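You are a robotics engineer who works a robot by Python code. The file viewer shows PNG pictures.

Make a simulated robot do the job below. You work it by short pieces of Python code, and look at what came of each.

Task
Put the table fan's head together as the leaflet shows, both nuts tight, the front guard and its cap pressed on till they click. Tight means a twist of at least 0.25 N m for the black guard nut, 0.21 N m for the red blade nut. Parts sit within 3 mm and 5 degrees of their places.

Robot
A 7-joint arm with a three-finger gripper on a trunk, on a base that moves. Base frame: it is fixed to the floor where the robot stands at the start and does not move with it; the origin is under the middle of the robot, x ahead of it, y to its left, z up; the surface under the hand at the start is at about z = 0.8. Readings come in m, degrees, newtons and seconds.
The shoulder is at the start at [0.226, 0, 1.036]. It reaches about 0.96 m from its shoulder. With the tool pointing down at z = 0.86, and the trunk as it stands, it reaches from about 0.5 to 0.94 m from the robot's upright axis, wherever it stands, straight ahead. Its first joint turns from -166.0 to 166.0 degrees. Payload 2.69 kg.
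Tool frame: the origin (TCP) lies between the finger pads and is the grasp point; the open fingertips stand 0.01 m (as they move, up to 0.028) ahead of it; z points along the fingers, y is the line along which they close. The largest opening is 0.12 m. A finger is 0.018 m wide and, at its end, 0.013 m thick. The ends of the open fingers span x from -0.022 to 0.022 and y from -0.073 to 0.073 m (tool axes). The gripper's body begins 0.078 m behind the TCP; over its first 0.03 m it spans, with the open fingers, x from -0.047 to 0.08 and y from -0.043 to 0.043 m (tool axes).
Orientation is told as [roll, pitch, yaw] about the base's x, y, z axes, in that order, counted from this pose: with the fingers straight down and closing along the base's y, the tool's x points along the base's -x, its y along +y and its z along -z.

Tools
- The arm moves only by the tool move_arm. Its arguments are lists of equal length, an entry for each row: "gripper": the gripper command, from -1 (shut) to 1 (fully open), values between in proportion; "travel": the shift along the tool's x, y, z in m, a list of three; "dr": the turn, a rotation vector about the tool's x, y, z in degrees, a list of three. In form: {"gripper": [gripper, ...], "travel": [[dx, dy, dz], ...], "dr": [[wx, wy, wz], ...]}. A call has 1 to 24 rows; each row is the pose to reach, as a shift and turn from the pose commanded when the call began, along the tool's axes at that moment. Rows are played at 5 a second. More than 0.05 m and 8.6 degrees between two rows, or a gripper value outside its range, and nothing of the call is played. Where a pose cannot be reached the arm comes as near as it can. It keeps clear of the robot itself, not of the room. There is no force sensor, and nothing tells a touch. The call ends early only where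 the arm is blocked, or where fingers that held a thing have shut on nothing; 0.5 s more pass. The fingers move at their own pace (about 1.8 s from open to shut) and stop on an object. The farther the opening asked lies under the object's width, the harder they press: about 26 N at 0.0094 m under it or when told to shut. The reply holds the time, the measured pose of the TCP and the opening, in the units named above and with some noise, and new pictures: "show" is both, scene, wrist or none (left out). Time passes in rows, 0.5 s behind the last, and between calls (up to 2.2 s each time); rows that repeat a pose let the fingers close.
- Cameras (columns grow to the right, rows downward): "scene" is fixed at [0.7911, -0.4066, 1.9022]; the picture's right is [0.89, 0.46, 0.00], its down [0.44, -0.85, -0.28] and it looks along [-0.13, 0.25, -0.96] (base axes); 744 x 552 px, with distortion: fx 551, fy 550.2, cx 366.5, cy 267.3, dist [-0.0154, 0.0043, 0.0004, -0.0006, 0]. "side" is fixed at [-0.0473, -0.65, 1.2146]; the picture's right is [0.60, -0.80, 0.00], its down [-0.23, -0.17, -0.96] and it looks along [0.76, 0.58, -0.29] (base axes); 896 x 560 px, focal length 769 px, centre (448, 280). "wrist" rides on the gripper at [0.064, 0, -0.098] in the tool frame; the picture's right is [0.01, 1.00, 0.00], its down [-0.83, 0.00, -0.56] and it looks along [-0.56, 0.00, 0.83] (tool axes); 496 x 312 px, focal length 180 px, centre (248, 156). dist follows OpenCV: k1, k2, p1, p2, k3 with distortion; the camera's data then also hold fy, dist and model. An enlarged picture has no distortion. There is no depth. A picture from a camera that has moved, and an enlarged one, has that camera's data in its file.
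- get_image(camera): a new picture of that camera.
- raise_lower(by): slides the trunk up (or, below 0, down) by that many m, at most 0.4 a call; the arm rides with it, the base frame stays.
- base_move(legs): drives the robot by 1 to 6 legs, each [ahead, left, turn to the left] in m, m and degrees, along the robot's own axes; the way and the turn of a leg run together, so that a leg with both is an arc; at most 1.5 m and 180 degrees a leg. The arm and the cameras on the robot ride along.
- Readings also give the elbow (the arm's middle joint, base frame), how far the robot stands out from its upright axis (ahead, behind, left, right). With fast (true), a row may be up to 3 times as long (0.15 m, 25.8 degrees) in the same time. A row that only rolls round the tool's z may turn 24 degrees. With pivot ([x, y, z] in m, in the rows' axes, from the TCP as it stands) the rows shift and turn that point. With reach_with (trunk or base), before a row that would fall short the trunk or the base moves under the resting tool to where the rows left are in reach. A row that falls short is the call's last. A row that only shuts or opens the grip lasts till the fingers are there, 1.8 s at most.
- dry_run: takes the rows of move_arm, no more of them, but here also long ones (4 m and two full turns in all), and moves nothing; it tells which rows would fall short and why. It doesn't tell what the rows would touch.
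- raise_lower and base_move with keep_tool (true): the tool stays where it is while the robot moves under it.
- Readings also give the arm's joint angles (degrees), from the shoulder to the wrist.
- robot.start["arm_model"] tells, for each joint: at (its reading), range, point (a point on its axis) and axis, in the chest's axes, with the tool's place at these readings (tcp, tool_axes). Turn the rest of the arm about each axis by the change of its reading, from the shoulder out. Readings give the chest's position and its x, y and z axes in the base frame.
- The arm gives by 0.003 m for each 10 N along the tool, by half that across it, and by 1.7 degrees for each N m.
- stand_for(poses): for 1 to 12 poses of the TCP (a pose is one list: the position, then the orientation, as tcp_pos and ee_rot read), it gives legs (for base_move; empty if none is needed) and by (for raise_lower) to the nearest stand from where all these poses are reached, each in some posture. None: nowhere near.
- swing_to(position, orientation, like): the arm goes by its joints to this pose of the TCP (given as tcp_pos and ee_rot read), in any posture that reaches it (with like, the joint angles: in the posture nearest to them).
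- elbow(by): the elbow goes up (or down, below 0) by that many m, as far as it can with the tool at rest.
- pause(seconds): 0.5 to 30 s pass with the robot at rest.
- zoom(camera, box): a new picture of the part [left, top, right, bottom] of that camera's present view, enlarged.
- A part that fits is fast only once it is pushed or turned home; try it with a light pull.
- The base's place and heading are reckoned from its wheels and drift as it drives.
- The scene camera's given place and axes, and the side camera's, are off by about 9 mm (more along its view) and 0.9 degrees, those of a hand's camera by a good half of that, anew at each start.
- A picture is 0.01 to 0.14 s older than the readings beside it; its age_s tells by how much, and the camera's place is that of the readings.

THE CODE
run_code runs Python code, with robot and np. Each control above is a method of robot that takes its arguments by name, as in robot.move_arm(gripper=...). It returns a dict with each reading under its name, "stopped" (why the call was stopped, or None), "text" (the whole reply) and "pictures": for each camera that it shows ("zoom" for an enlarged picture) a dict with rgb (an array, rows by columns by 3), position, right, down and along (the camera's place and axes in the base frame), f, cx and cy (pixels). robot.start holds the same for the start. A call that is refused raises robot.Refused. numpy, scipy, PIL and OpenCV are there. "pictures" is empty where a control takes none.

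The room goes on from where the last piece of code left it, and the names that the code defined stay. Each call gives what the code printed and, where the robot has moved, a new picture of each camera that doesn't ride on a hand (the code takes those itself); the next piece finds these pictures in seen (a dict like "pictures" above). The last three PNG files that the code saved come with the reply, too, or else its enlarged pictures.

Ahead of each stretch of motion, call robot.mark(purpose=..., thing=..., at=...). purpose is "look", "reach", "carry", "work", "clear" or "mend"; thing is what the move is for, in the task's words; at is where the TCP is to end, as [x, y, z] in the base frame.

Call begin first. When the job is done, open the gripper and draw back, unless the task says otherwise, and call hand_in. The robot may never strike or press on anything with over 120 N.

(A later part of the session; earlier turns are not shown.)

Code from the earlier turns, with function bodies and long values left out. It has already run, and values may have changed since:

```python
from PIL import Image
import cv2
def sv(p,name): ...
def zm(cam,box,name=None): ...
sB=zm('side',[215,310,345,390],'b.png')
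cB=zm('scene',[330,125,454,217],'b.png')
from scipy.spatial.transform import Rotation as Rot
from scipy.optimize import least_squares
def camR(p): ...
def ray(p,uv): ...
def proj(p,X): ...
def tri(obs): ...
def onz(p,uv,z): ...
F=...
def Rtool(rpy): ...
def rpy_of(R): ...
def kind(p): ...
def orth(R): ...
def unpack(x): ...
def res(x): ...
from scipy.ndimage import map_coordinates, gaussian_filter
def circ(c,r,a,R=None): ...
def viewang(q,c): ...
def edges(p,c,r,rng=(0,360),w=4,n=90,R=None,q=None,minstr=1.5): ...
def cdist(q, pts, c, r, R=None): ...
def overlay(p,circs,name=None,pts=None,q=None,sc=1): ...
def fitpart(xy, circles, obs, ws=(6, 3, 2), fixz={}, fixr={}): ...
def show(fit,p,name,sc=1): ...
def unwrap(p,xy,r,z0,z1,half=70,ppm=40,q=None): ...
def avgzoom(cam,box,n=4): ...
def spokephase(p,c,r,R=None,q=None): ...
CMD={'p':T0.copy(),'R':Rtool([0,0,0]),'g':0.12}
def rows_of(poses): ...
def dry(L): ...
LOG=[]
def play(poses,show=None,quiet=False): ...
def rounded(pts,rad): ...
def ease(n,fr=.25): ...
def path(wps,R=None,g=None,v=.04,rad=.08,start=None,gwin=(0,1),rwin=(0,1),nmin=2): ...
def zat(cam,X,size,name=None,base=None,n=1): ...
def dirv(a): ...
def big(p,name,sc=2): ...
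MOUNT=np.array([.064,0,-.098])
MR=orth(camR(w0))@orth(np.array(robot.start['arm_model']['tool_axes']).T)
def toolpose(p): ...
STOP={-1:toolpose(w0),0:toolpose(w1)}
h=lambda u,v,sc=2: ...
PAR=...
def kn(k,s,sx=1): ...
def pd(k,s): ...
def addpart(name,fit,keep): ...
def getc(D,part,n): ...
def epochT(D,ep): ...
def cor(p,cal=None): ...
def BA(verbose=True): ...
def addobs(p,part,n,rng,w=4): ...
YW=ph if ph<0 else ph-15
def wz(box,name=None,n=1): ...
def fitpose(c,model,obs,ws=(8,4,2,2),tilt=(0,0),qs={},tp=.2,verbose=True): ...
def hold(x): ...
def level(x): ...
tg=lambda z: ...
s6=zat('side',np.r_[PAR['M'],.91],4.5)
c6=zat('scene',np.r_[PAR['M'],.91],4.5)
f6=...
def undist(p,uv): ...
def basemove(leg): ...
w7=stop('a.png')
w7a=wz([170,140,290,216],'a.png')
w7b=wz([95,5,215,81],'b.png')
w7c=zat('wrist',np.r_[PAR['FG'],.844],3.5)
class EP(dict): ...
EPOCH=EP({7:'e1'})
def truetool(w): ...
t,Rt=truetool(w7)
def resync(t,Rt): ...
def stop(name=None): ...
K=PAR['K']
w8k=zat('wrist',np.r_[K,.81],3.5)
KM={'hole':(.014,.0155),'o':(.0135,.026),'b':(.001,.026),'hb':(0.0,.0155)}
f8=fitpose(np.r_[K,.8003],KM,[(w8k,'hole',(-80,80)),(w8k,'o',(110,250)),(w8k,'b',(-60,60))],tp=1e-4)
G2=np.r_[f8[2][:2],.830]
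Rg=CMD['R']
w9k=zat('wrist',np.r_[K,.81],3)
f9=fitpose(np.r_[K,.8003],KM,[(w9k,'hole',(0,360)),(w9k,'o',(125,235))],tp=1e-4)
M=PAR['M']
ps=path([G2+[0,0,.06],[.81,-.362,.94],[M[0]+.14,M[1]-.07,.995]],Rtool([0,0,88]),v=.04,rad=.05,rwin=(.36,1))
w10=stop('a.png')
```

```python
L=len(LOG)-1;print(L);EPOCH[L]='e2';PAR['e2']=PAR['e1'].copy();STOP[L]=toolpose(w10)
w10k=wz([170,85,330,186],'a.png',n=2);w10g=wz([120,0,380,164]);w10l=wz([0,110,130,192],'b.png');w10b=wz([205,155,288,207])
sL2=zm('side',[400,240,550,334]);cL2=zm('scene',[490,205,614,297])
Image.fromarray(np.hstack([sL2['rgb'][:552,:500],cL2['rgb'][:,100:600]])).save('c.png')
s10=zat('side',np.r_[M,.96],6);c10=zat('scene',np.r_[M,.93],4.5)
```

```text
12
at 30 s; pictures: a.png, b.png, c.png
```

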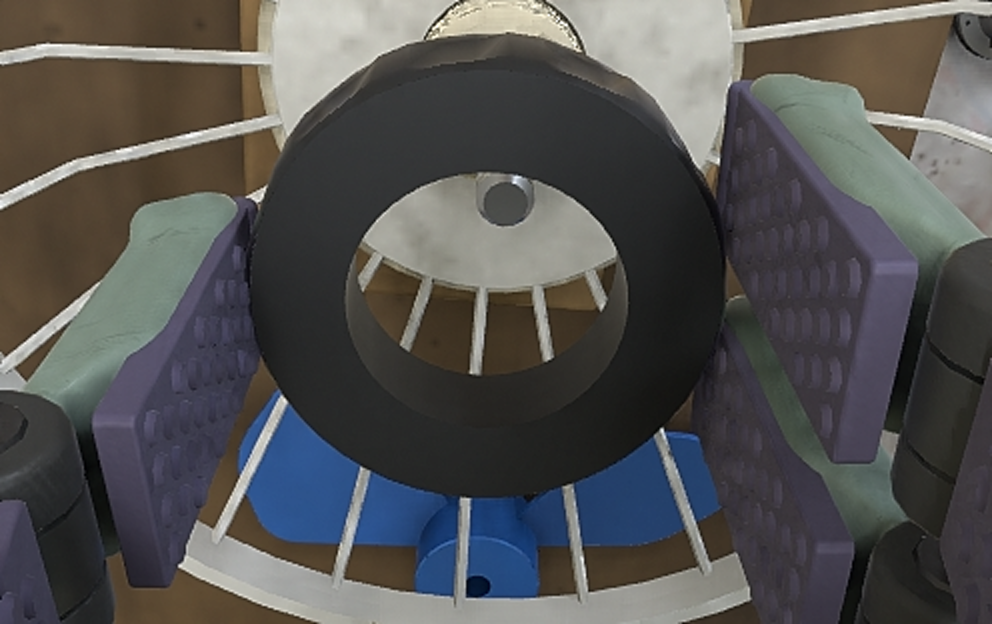

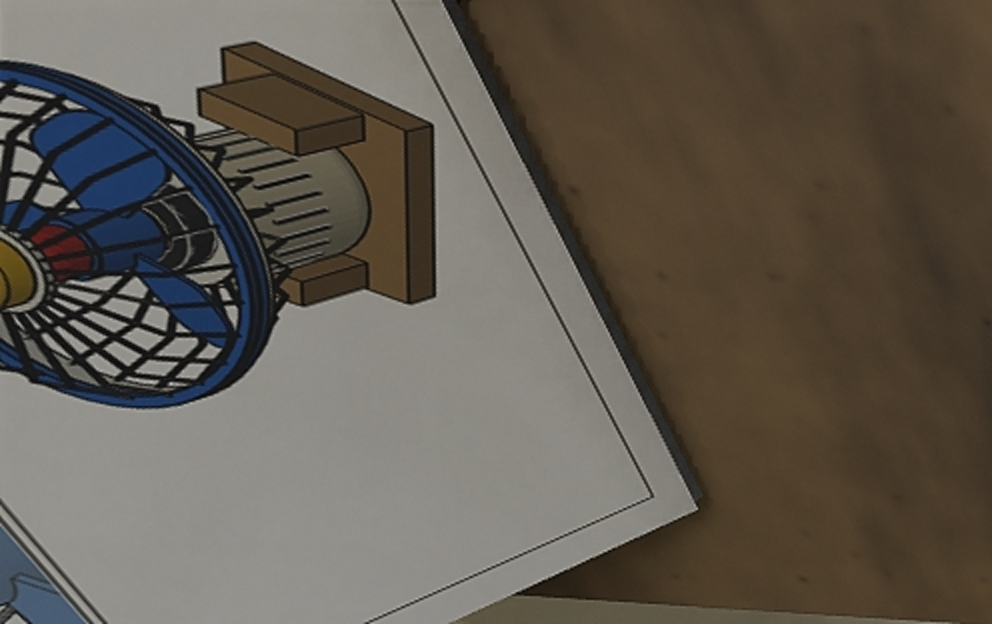

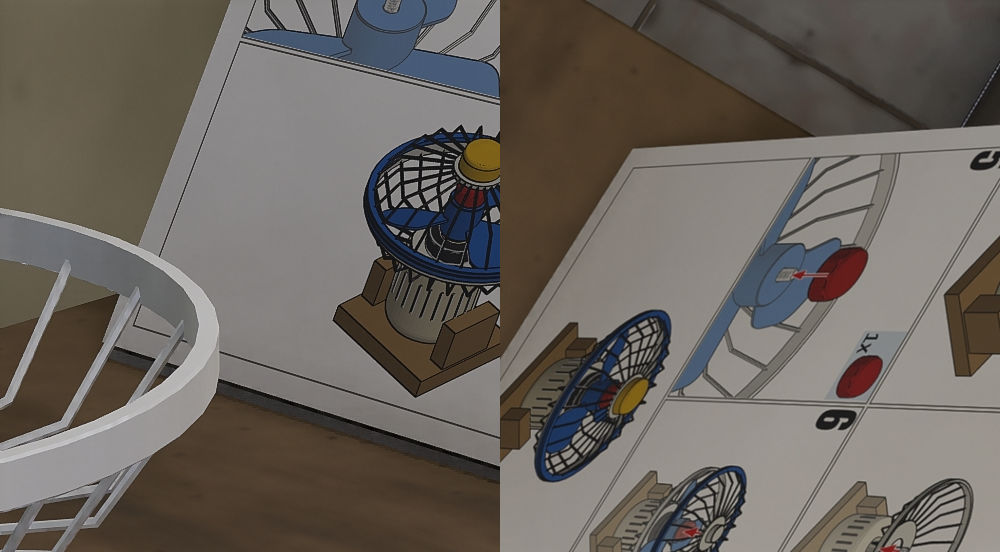

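```python
F['l3']=[(sL2,(133,325.5)),(cL2,(233.5,168)),(w10l,h(653,496))];PAR['Pl3']=tri([(cor(p),u) for p,u in F['l3'][:2]])[0]
F['shaft'].append((w10k,h(505,203)))
F['tmp']=[(sB,(389,198)),(cB,(395,239)),(w10k,h(478,586))];PAR['Ptmp']=np.r_[PAR['B'],.8305]
rr=BA(False)
PAR['R2']=f6[2][:2].copy();PAR['R2.ro']=np.array([.928,.0996]);PAR['R2.rib']=np.array([.918,.0958])
for p,n,rg in((s6,'ro',(170,260)),(s6,'rib',(110,250)),(c6,'ro',(100,180)),(c6,'rib',(100,180)),(w10g,'ro',(50,110)),(w10g,'ro',(250,310)),(w10g,'rib',(50,110)),(w10g,'rib',(250,310)),(w10b,'ro',(165,195))): addobs(p,'R2',n,rg,3)
rr=BA(False);print({k:np.round(PAR[k]*1000,2) for k in('wrist','M','R2','R2.ro','FG','B','e2','n12')},np.sqrt(np.mean(rr['pts']**2)),{k:round(float(np.sqrt(np.mean(v**2))),2) for k,v in rr.items() if 'R2' in k})
t,Rt=truetool(w10);print(t,rpy_of(Rt),CMD['p'],rpy_of(CMD['R']))
KM={'hole':(.014,.0155),'o':(.0135,.0261),'b':(.001,.0262),'hb':(0.0015,.0155)}
f10=fitpose(t+[0,0,-.030],KM,[(w10k,'hole',(0,360)),(w10k,'o',(135,225)),(s10,'b',(20,80)),(s10,'hole',(20,160)),(c10,'hole',(-70,70))],tp=.02,ws=(4,2,2))
print('nut in tool',Rt.T@(f10[2][:3]-t))
show(f10,w10k,'a.png',2);show(f10,s10,'b.png');show(f10,c10,'c.png')
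```

```text
{'wrist': array([ 0.1 ,  5.03,  9.08, -7.74,  4.57, -7.34]), 'M': array([587.85, -43.75]), 'R2': array([587.7, -43.8]), 'R2.ro': array([927.82,  99.49]), 'FG': array([ 736.27, -171.61]), 'B': array([599.75, 123.92]), 'e2': array([-0.74, -1.49,  3.29]), 'n12': array([ 0.  , -0.04,  0.06, -0.15, -0.04, -0.03])} 0.4481030480709046 {'c34 side R2 ro': 0.15, 'c35 side R2 rib': 0.66, 'c36 scene R2 ro': 0.14, 'c37 scene R2 rib': 0.54, 'c38 wrist R2 ro': 0.19, 'c39 wrist R2 ro': 0.69, 'c40 wrist R2 rib': 0.26, 'c41 wrist R2 rib': 0.8, 'c42 wrist R2 ro': 0.24}
[ 0.5905 -0.0444  0.9948] [-0.0128 -0.1575 87.8448] [ 0.5913 -0.0485  0.995 ] [ 0.   0.  87.8]
pos [590.36 -43.92 963.97] tilt deg [0.09 0.27] [(58, 0.26), (57, 0.22), (60, 0.53), (60, 0.31), (60, 0.41)]
nut in tool [-0.0004  0.0002  0.0308]
at 30 s; pictures: a.png, b.png, c.png
```

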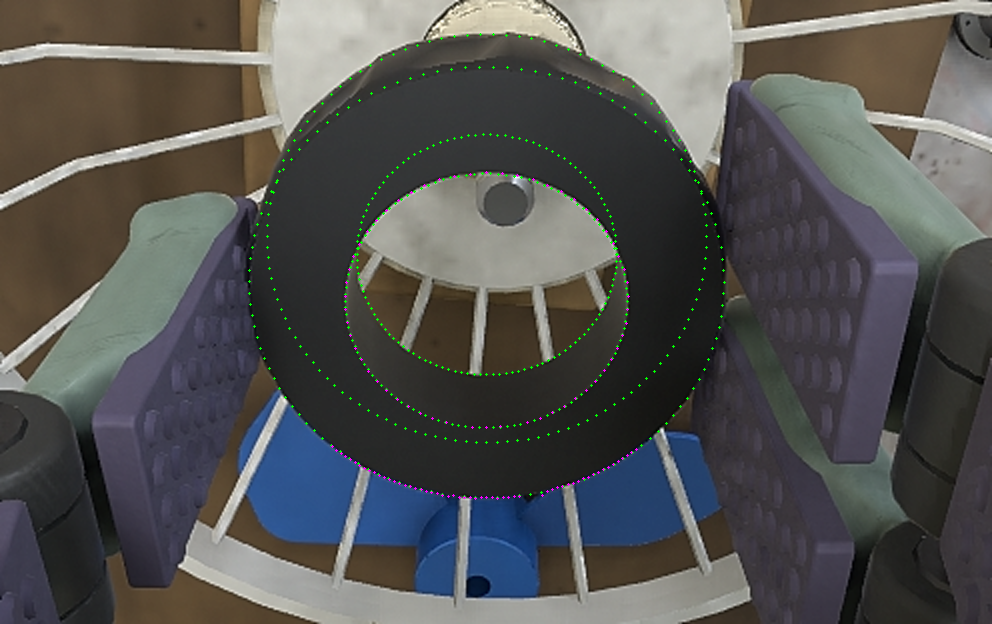

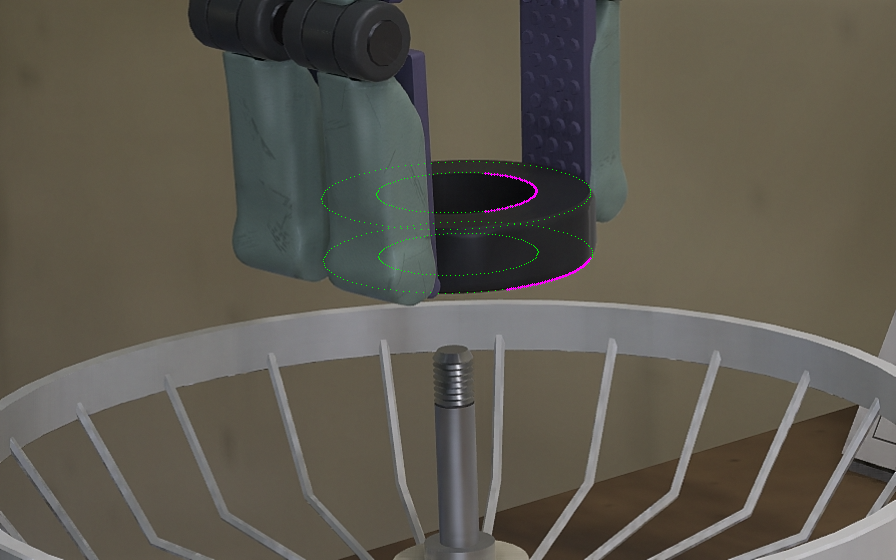

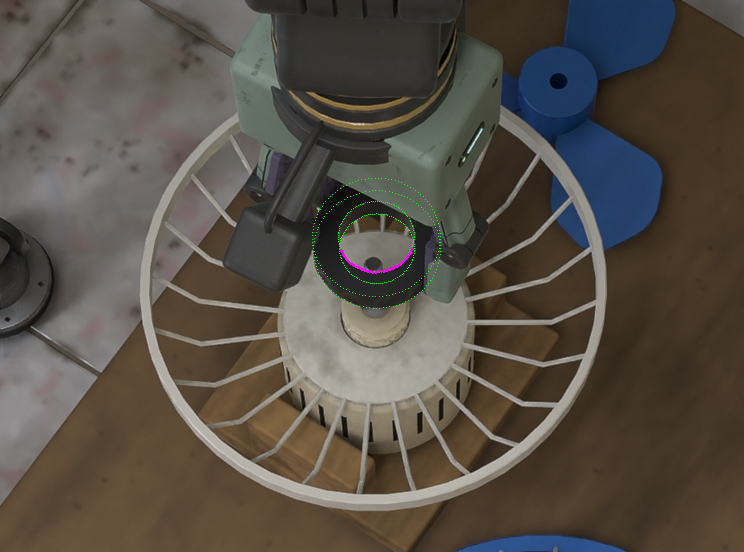

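```python
resync(t,Rt);M=PAR['M']
offK=CMD['R'].T@(f10[2][:3]-CMD['p']);print(offK)
YAW=97.
def at(z,yaw,off,g,xy=None): R=Rtool([0,0,yaw]);return (np.r_[M if xy is None else xy,z]-R@off,R,g)
ps=path([at(.945,YAW,offK,0)[0],at(.905,YAW,offK,0)[0]],Rtool([0,0,YAW]),v=.014,rad=.01)+[at(z,YAW,offK,.038) for z in(.902,.900,.898)]
r=play(ps);print(r['joints allow a turn about the tool\'s z of'])
def shaftfit(w,name=None):
    pass
w11=stop();w11k=wz([170,85,330,186],'a.png');s11=zat('side',np.r_[M,.92],6);c11=zat('scene',np.r_[M,.90],4.5,'c.png')
f11=fitpose(np.r_[M,.899],KM,[(w11k,'hole',(0,360)),(w11k,'o',(135,225)),(s11,'hole',(20,160)),(c11,'b',(-30,50))],tp=.02,ws=(4,2,2))
show(f11,s11,'b.png')
```

```text
[-0.0005  0.0002  0.031 ]
t 32.0 tcp [0.5879, -0.0431, 0.9285] [-0.1, 0.1, 96.9] w 0.0527 err mm [-0.2  1.1 -0.5] deg [-0.09 -0.11 -0.1 ] q [-60.7, 108.0, 76.7, 127.0, -112.2, -89.1, -165.3] stopped None
[340.0, -10.0]
cam-cmd mm [-0.28 -1.63  0.13] deg [-0.21 -0.09 -0.07]
pos [588.09 -43.44 897.76] tilt deg [-0.19 -0.22] [(25, 0.39), (14, 1.06), (59, 0.06), (60, 0.1)]
at 32 s; pictures: scene, side, a.png, c.png, b.png
```

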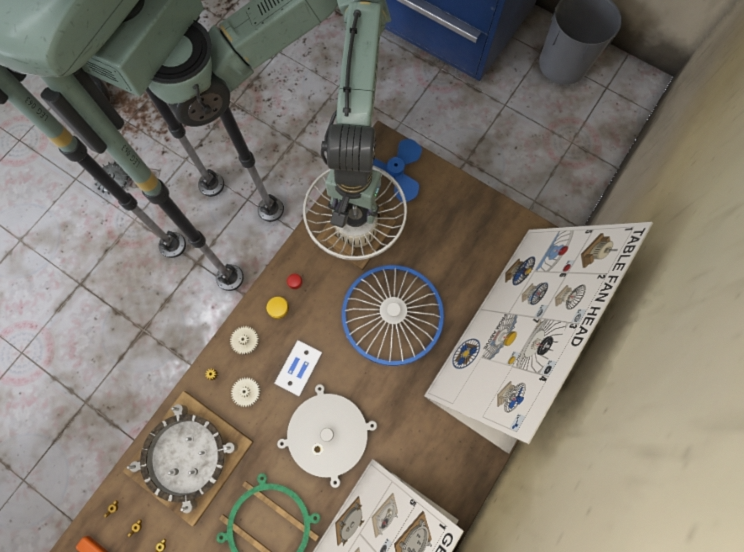

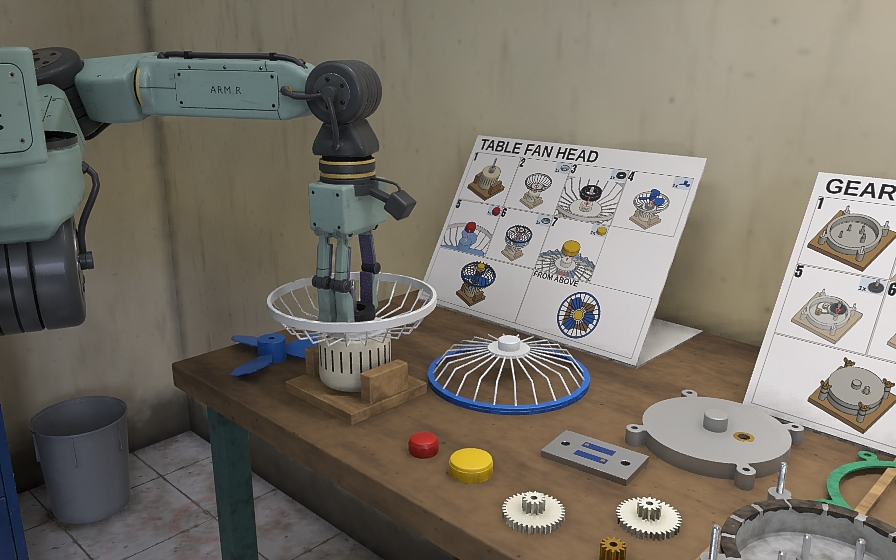

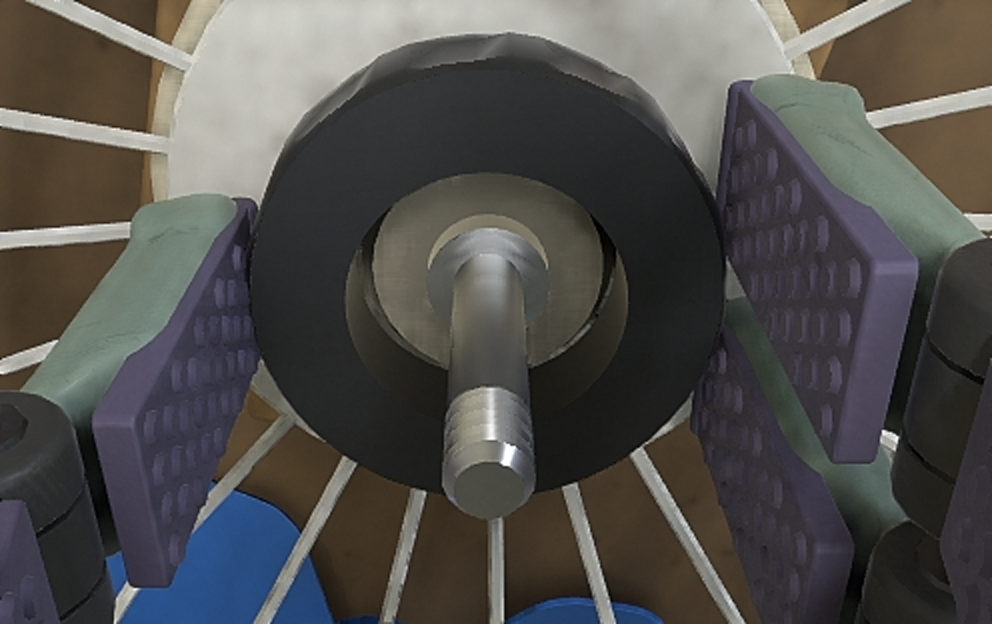

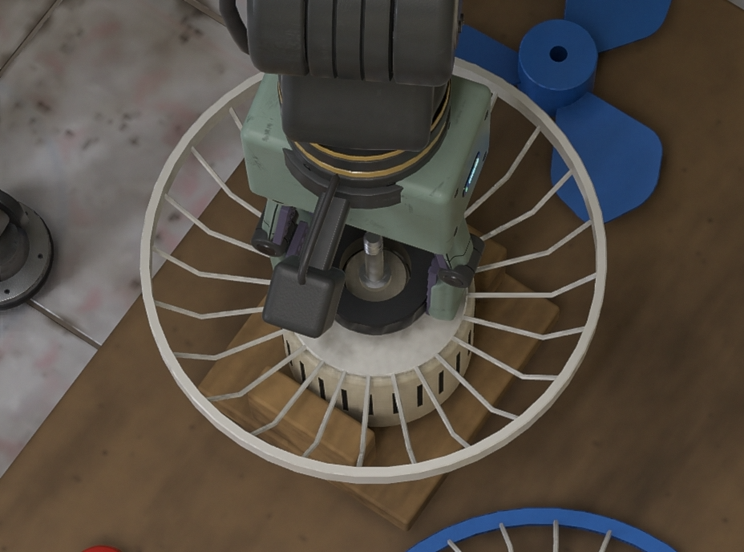

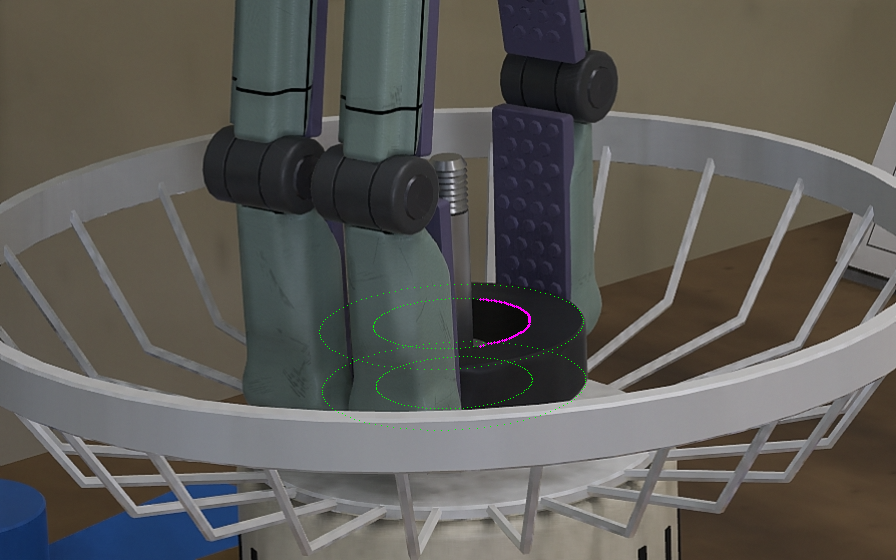

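```python
def camfrom(p,t,Rt):
    c=PAR['wrist'];Rn=MR@Rt.T;pos=t+Rt@MOUNT
    q={k:p[k] for k in('f','cx','cy')};q['position']=pos+Rn.T@c[:3];q['right'],q['down'],q['along']=Rot.from_rotvec(c[3:]).as_matrix()@Rn
    return q
def handfit(p,circs,ws=(10,4,2,2),name=None,t0=None):
    # hand pose from known world circles in a wrist picture; yaw as commanded
    x=np.r_[np.zeros(3) if t0 is None else t0,0,0]
    Q=lambda x:camfrom(p,CMD['p']+x[:3],Rot.from_rotvec([x[3],x[4],0]).as_matrix()@CMD['R'])
    for w in ws:
        E=[edges(p,c,r,rg,w,n=50,q=Q(x)) for c,r,rg in circs]
        f=lambda x:np.concatenate([cdist(Q(x),e,c,r) for e,(c,r,rg) in zip(E,circs)]+[x/np.r_[.01,.01,.01,.003,.003]])
        x=least_squares(f,x,loss='soft_l1',f_scale=.4,x_scale=1e-3).x
    print('hand-cmd mm',np.round(x[:3]*1000,2),'tilt',np.round(np.degrees(x[3:]),2),[(len(e),round(float(np.median(abs(cdist(Q(x),e,c,r)))),2)) for e,(c,r,rg) in zip(E,circs)])
    if name: overlay(p,[(c,r) for c,r,rg in circs],name,np.vstack(E),q=Q(x),sc=2)
    return x,Q(x)
def nutK(z0,name='b.png',rg=((20,160),(200,340))):
    s=zat('side',np.r_[M,.92],6,n=2);q=cor(s);g=gaussian_filter(s['rgb'].astype(float).sum(2),1)
    zs=np.arange(z0-.004,z0+.007,.0001);a=viewang(q,np.r_[M,z0])+np.radians(np.r_[np.linspace(25,155,50),np.linspace(205,335,50)]);sc=[]
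    for z in zs:
        u=proj(q,circ(np.r_[M,z+.014],.0155,a));t=proj(q,circ(np.r_[M,z+.014],.0155,a+1e-3))-u;t/=np.linalg.norm(t,axis=1)[:,None];n=np.c_[-t[:,1],t[:,0]]
        o=map_coordinates(g,(u+1.5*n).T[::-1],order=1);i=map_coordinates(g,(u-1.5*n).T[::-1],order=1)
        sc.append(np.sum(np.where((i<75)&(o<170),np.clip(o-i,0,60),0)))
    z=zs[np.argmax(sc)];print('nut bottom z (side)',round(z*1000,1),'score',round(max(sc)))
    overlay(s,[(np.r_[M,z+.014],.0155),(np.r_[M,z+.0135],.0261)],name);return z
RIM=lambda:[(*getc(PAR,'R2','ro'),(45,100)),(*getc(PAR,'R2','ro'),(260,315)),(*getc(PAR,'R2','ro'),(160,200)),(np.r_[PAR['R2'],.8884],.0408,(-100,100))]
r=play([at(z,YAW,offK,.038) for z in(.896,.894,.892)])
w12=stop();w12g=wz([70,0,430,226]);x,q=handfit(w12g,RIM(),ws=(3,2,2),name='a.png');z=nutK(.892)
```

```text
t 32.8 tcp [0.5873, -0.0422, 0.9238] [-0.1, 0.1, 96.9] w 0.0521 err mm [-0.8  2.   0.8] deg [-0.09 -0.11 -0.1 ] q [-60.6, 107.7, 77.3, 127.2, -111.6, -88.8, -165.4] stopped None
cam-cmd mm [-1.88 -0.51  1.04] deg [-0.13  0.02  0.04]
hand-cmd mm [-0.07  0.32  1.76] tilt [-0.02 -0.01] [(13, 0.13), (15, 0.13), (0, nan), (41, 0.23)]
nut bottom z (side) 893.4 score 680
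at 33 s; pictures: scene, side, a.png, b.png
```

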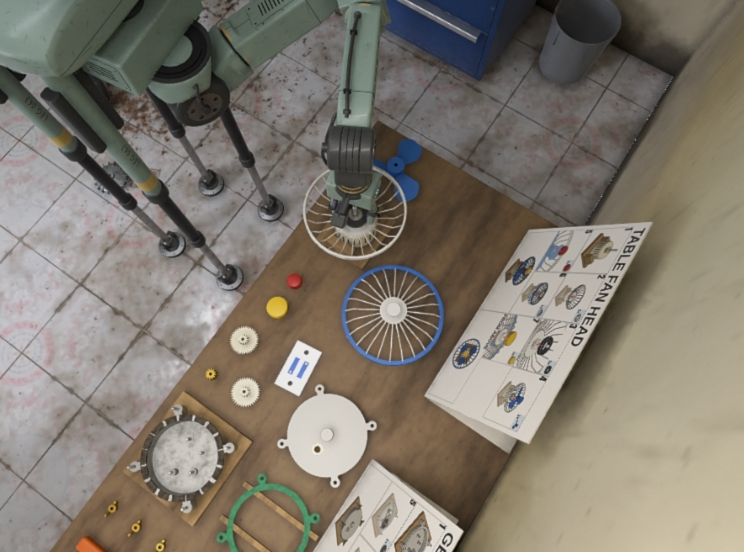

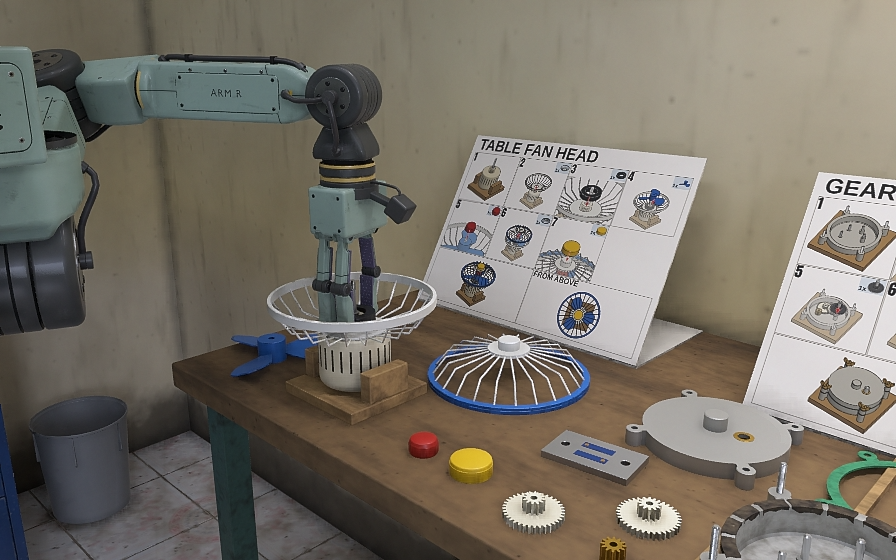

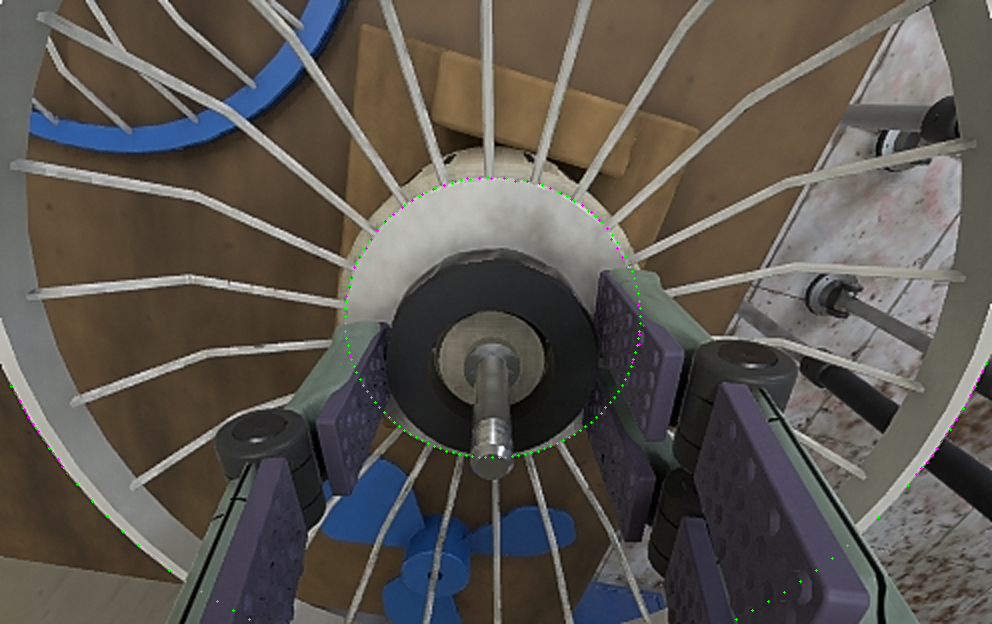

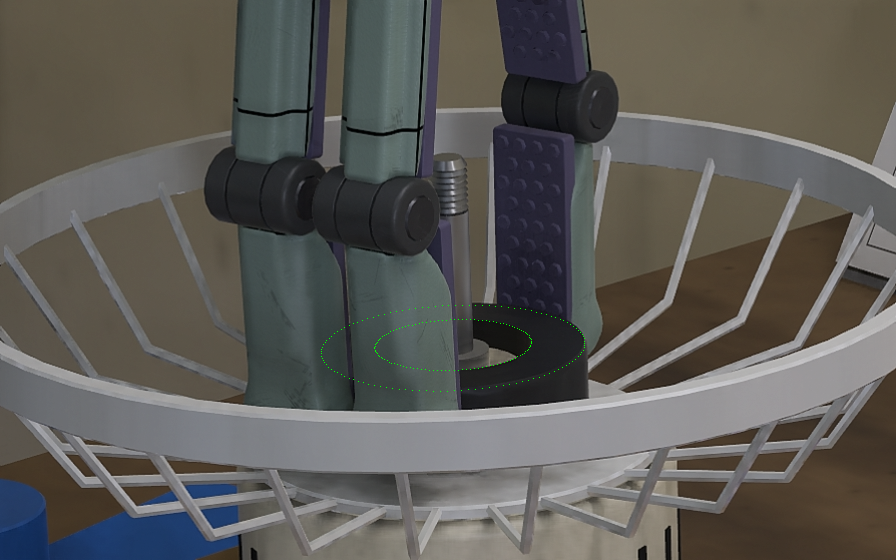

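```python
CMD['p']=CMD['p']+[.0001,.0003,0];offK=np.array([-.0002,.0001,.031])
robot.mark(purpose='work',thing='black guard nut',at=[float(M[0]),float(M[1]),.9195])
def turn(y0,y1,z0,z1,off,g,step=18,xy=None):
    n=int(max(2,np.ceil(abs(y1-y0)/step/.85)));return [at(z0+(z1-z0)*s,y0+(y1-y0)*s,off,g,xy) for s in ease(n,.15)]
cref=zat('scene',np.r_[M,.88],4.5);sref=zat('side',np.r_[M,.85],4.5)
def cradle():
    s=zat('side',np.r_[M,.85],4.5);a=cv2.cvtColor(sref['rgb'],cv2.COLOR_RGB2GRAY).astype(np.float32);b=cv2.cvtColor(s['rgb'],cv2.COLOR_RGB2GRAY).astype(np.float32)
    out=[]
    for X in([.524,-.1015,.812],[.639,-.116,.812],[.539,.027,.812]):
        u=proj(cor(s),X)[0].astype(int);T=a[u[1]-25:u[1]+25,u[0]-25:u[0]+25];m=cv2.matchTemplate(b[u[1]-45:u[1]+45,u[0]-65:u[0]+65],T,cv2.TM_CCOEFF_NORMED);_,v,_,l=cv2.minMaxLoc(m);out.append((l[0]-40,l[1]-20,round(v,2)))
    c=zat('scene',np.r_[M,.88],4.5);print('cradle corner shift px',out,'spokes',round(spokephase(c,np.r_[M,.8925],.066),2))
cradle()
r=play(turn(97,-53,.892,.891,offK,.038));YAW=-53
w13g=wz([70,0,430,226]);x,q=handfit(w13g,RIM(),ws=(3,2,2),name='a.png');z=nutK(.891);cradle()
```

```text
cradle corner shift px [(0, 0, 1.0), (0, 0, 1.0), (0, 0, 0.99)] spokes -7.48
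t 35.3 tcp [0.5897, -0.0422, 0.9233] [0.0, -0.1, -53.1] w 0.0521 err mm [2.1 1.4 1.3] deg [-0.08 -0.06 -0.1 ] q [-58.0, 98.1, 73.1, 127.2, -106.9, -98.1, -18.8] stopped None
hand-cmd mm [ 0.02 -0.02  0.35] tilt [ 0.01 -0.01] [(1, 0.01), (0, nan), (0, nan), (41, 0.4)]
nut bottom z (side) 892.6 score 979
cradle corner shift px [(0, 0, 1.0), (0, 0, 1.0), (0, 0, 0.99)] spokes -7.14
at 35 s; pictures: scene, side, a.png, b.png
```

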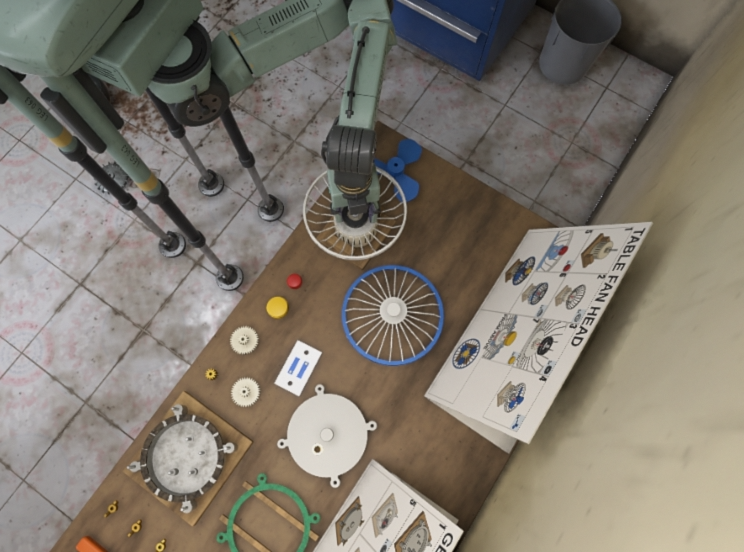

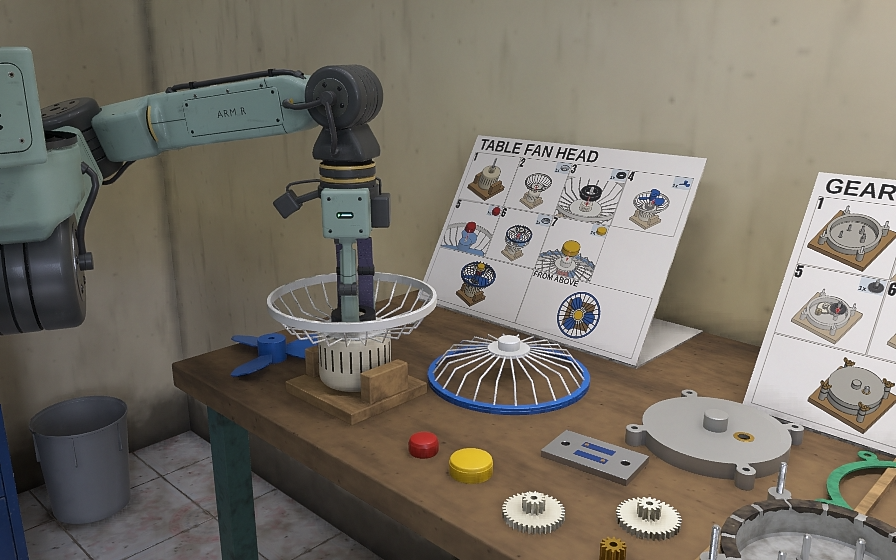

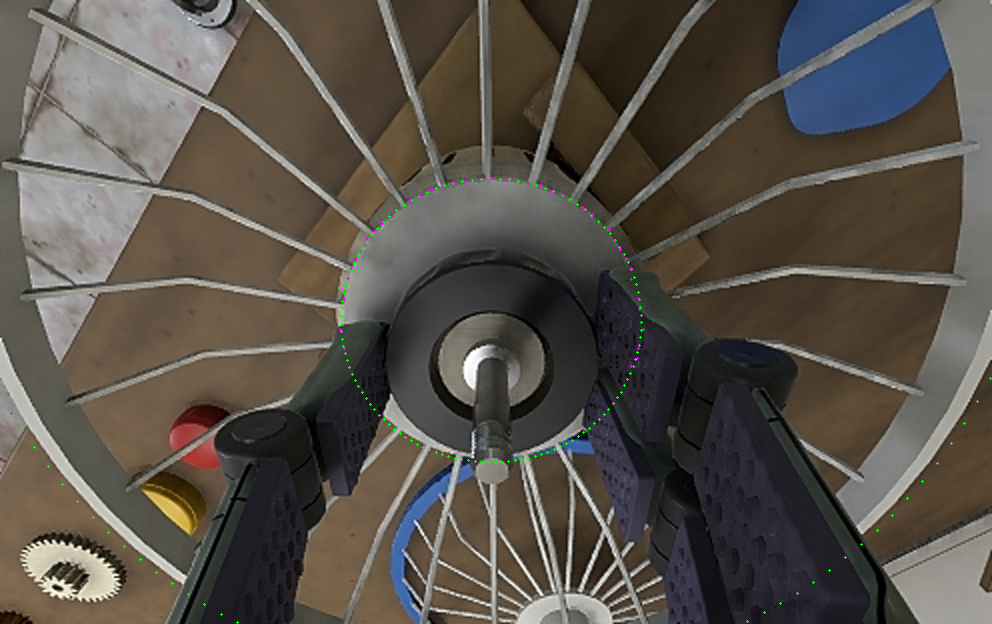

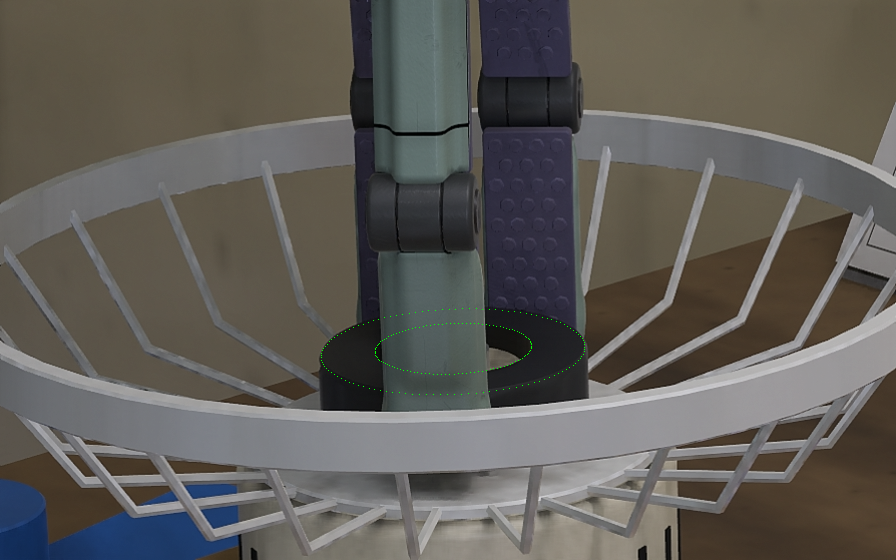

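```python
r=play(turn(-53,-238,.891,.8902,offK,.038,step=20));YAW=-238
z=nutK(.891);cradle();print(r['joints allow a turn about the tool\'s z of'])
```

```text
t 37.8 tcp [0.5871, -0.0429, 0.921] [0.1, 0.3, 122.3] w 0.0521 err mm [-0.9  1.  -0.2] deg [-0.31 -0.07  0.3 ] q [-57.3, 95.4, 71.6, 127.3, -105.7, -100.8, 165.1] stopped None
nut bottom z (side) 891.6 score 286
cradle corner shift px [(0, 0, 1.0), (0, 0, 1.0), (0, 0, 0.98)] spokes -7.27
[10.0, -340.0]
at 38 s; pictures: scene, side, b.png
```

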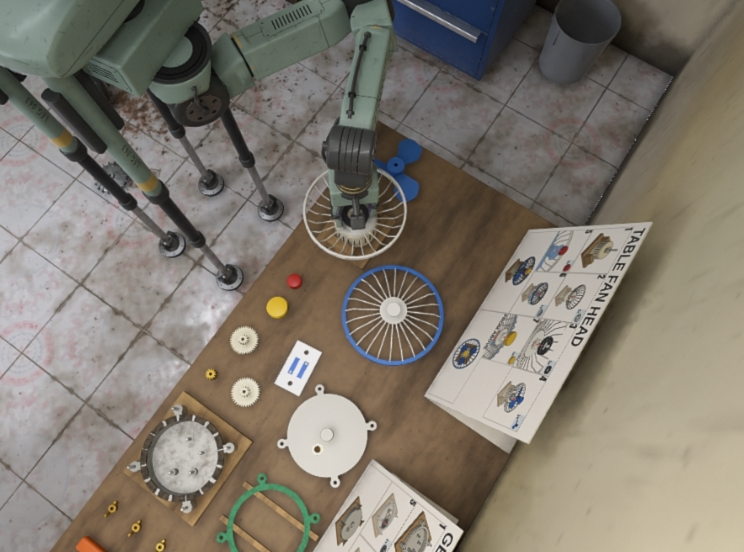

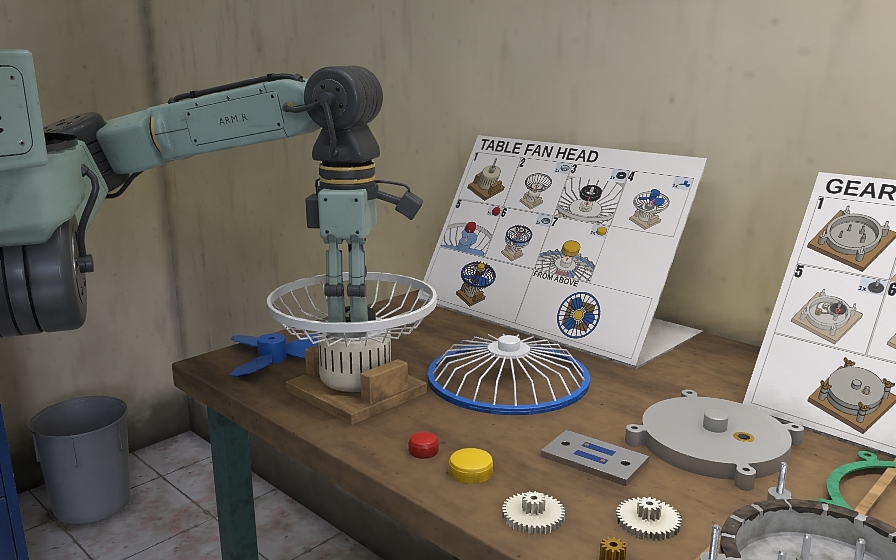

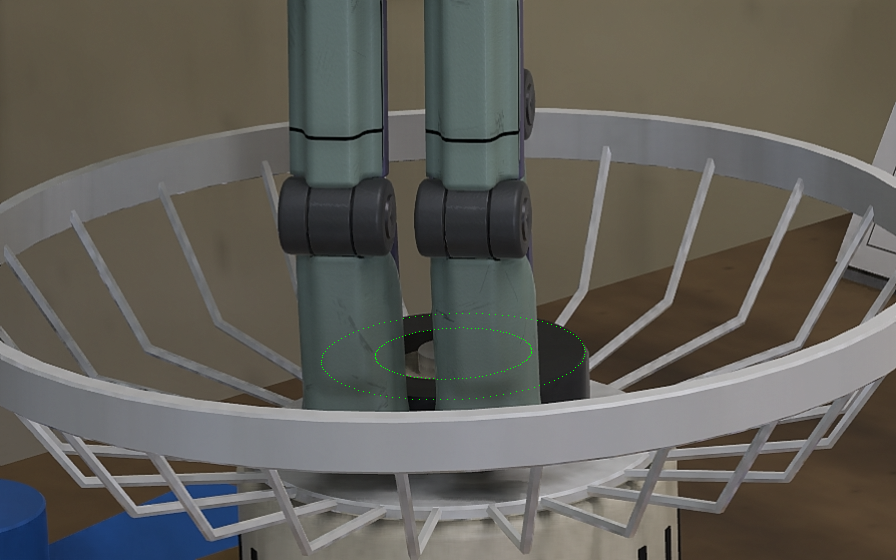

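```python
def regrip(y0,y1,z0,z1,off,gopen,gshut,xy=None):
    ps=[(CMD['p'],CMD['R'],gopen)]+turn(y0,y1,z0,z1,off,gopen,step=23,xy=xy)
    return play(ps+[(ps[-1][0],ps[-1][1],gshut)])
r=regrip(-238,92,.8902,.8913,offK,.064,.038)
z=nutK(.891)
r=play(turn(92,-238,.8913,.8892,offK,.038,step=21));YAW=-238
z=nutK(.890);cradle()
```

```text
t 42.9 tcp [0.5872, -0.0427, 0.9208] [0.0, -0.2, 92.3] w 0.0521 err mm [-0.8  1.2 -1.5] deg [0.2  0.01 0.3 ] q [-61.4, 111.8, 79.3, 127.3, -113.6, -85.1, -159.4] stopped None
nut bottom z (side) 891.6 score 567
t 47.2 tcp [0.5884, -0.0418, 0.9193] [0.0, -0.1, 121.7] w 0.0521 err mm [ 0.4  2.1 -0.9] deg [ 0.08  0.05 -0.3 ] q [-56.5, 93.0, 71.1, 127.4, -104.2, -103.0, 165.0] stopped None
nut bottom z (side) 889.7 score 331
cradle corner shift px [(0, 0, 1.0), (0, 0, 1.0), (0, 0, 0.98)] spokes -7.27
at 47 s; pictures: scene, side, b.png
```

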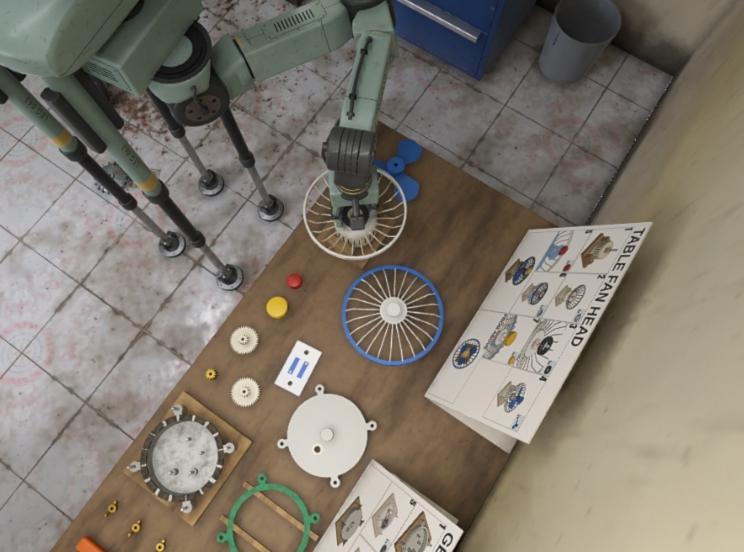

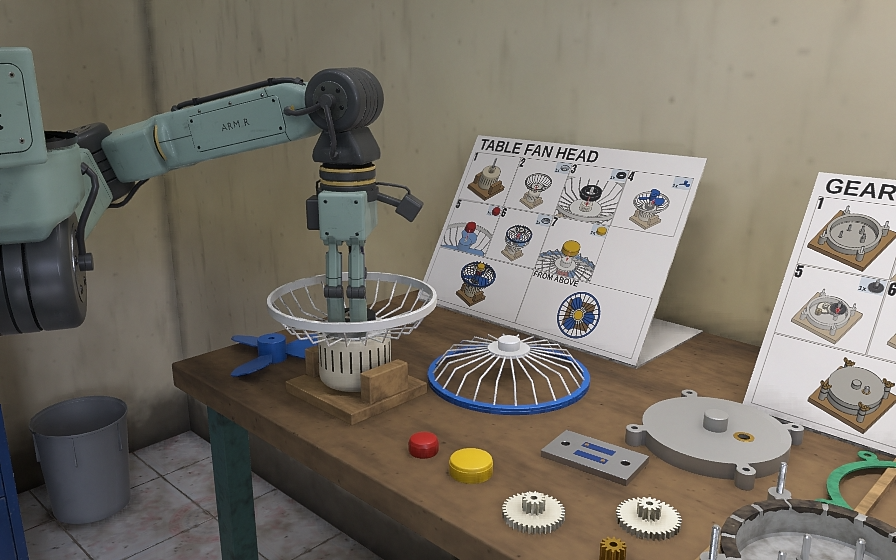

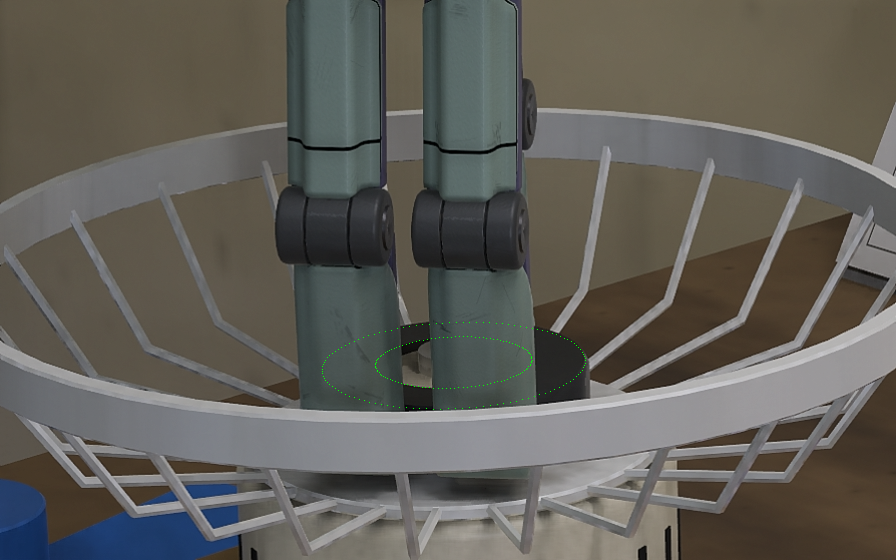

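```python
def lobes(p,q,c,r,n=12,rg=(-62,62),w=7):
    e=edges(p,c,r,rg,w,n=160,q=q);X=np.array([onz(q,u,c[2]) for u in e])-c
    a=np.arctan2(X[:,1],X[:,0])-viewang(q,c);rr=np.hypot(X[:,0],X[:,1])*1000
    A=np.c_[np.ones_like(a),np.cos(a),np.sin(a),np.cos(2*a),np.cos(n*a),np.sin(n*a)]
    k=least_squares(lambda k:A@k-rr,np.r_[r*1000,np.zeros(5)],loss='soft_l1',f_scale=.05).x
    return round(float(np.degrees(np.arctan2(k[5],k[4]))/n),1),round(float(np.hypot(k[4],k[5])),2)
def sidespokes():
    s=zat('side',np.r_[M,.91],4.5);q=cor(s);a0=viewang(q,np.r_[M,.9]);tot=0
    for z,r in((.915,.0915),(.912,.0888),(.909,.0862)):
        a=a0+np.radians(np.arange(-45,45,.05));u=proj(q,circ(np.r_[PAR['R2'],z],r,a));v=map_coordinates(s['rgb'][...,2].astype(float)-.8*s['rgb'][...,0],[u[:,1],u[:,0]],order=1)
        from scipy.ndimage import median_filter
        v=np.clip(v-median_filter(v,121),0,30)**2;tot+=np.sum(v*np.exp(1j*24*(a+np.radians(7.5))))
    return round(float(np.degrees(np.angle(tot))/24-7.5),2)
def wristspokes(p,q):
    from scipy.ndimage import median_filter
    a0=viewang(q,np.r_[M,.9]);out=[]
    for lo,hi in((-97,-52),(-23,22),(52,97)):
        tot=0
        for z,r in((.8885,.048),(.890,.054),(.8915,.06),(.893,.066)):
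            a=a0+np.radians(np.arange(lo,hi,.05));u=proj(q,circ(np.r_[PAR['R2'],z],r,a));v=map_coordinates(p['rgb'].min(2).astype(float),[u[:,1],u[:,0]],order=1,mode='nearest')
            v=np.clip(v-median_filter(v,201),0,25)**2;tot+=np.sum(v*np.exp(1j*24*(a+np.radians(7.5))))
        out.append(round(float(np.degrees(np.angle(tot))/24-7.5),2))
    return out
def stateK(name='a.png'):
    g=wz([40,0,460,264]);k=wz([170,80,330,181],n=2);x,q=handfit(g,RIM()[:2]+RIM()[3:],ws=(6,3,2,2))
    qk=camfrom(k,CMD['p']+x[:3],Rot.from_rotvec([x[3],x[4],0]).as_matrix()@CMD['R']);z=nutK(.888)
    print('yaw',YAW,'lobes',lobes(k,qk,np.r_[M,z+.001],.0262),'spokes seen from hand',wristspokes(g,q),'from side',sidespokes());cradle();big(k,name);return k
r=regrip(-238,92,.8892,.8900,offK,.064,.038);YAW=92
k0=stateK('c.png')
r=play(turn(92,-83,.8900,.8888,offK,.038,step=20));YAW=-83
k1=stateK()
```

```text
t 52.3 tcp [0.5886, -0.0417, 0.9188] [-0.2, -0.3, 92.1] w 0.0521 err mm [ 0.6  2.2 -2.2] deg [ 0.31 -0.19  0.1 ] q [-61.0, 109.7, 78.9, 127.7, -112.0, -86.5, -160.3] stopped None
hand-cmd mm [ 0.02  0.7  -0.7 ] tilt [-0.05 -0.07] [(30, 0.12), (35, 0.1), (42, 0.16)]
nut bottom z (side) 889.7 score 508
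yaw 92 lobes (-10.8, 0.17) spokes seen from hand [-7.27, -7.2, -7.5] from side -8.82
cradle corner shift px [(0, 0, 1.0), (0, 0, 1.0), (0, 0, 0.99)] spokes -7.26
t 54.9 tcp [0.5882, -0.0436, 0.9172] [-0.1, -0.3, -83.1] w 0.0521 err mm [ 0.5 -0.  -2.6] deg [-0.31  0.06 -0.1 ] q [-58.2, 98.1, 73.9, 127.6, -106.5, -97.3, 11.3] stopped None
hand-cmd mm [ 0.24 -0.26  1.12] tilt [-0.05  1.11] [(28, 0.5), (36, 0.33), (42, 0.73)]
nut bottom z (side) 888.8 score 540
yaw -83 lobes (-8.9, 0.25) spokes seen from hand [-6.99, -6.54, -6.14] from side -8.73
cradle corner shift px [(0, 0, 1.0), (0, 0, 1.0), (0, 0, 0.99)] spokes -7.4
at 55 s; pictures: scene, side, c.png, b.png, a.png
```

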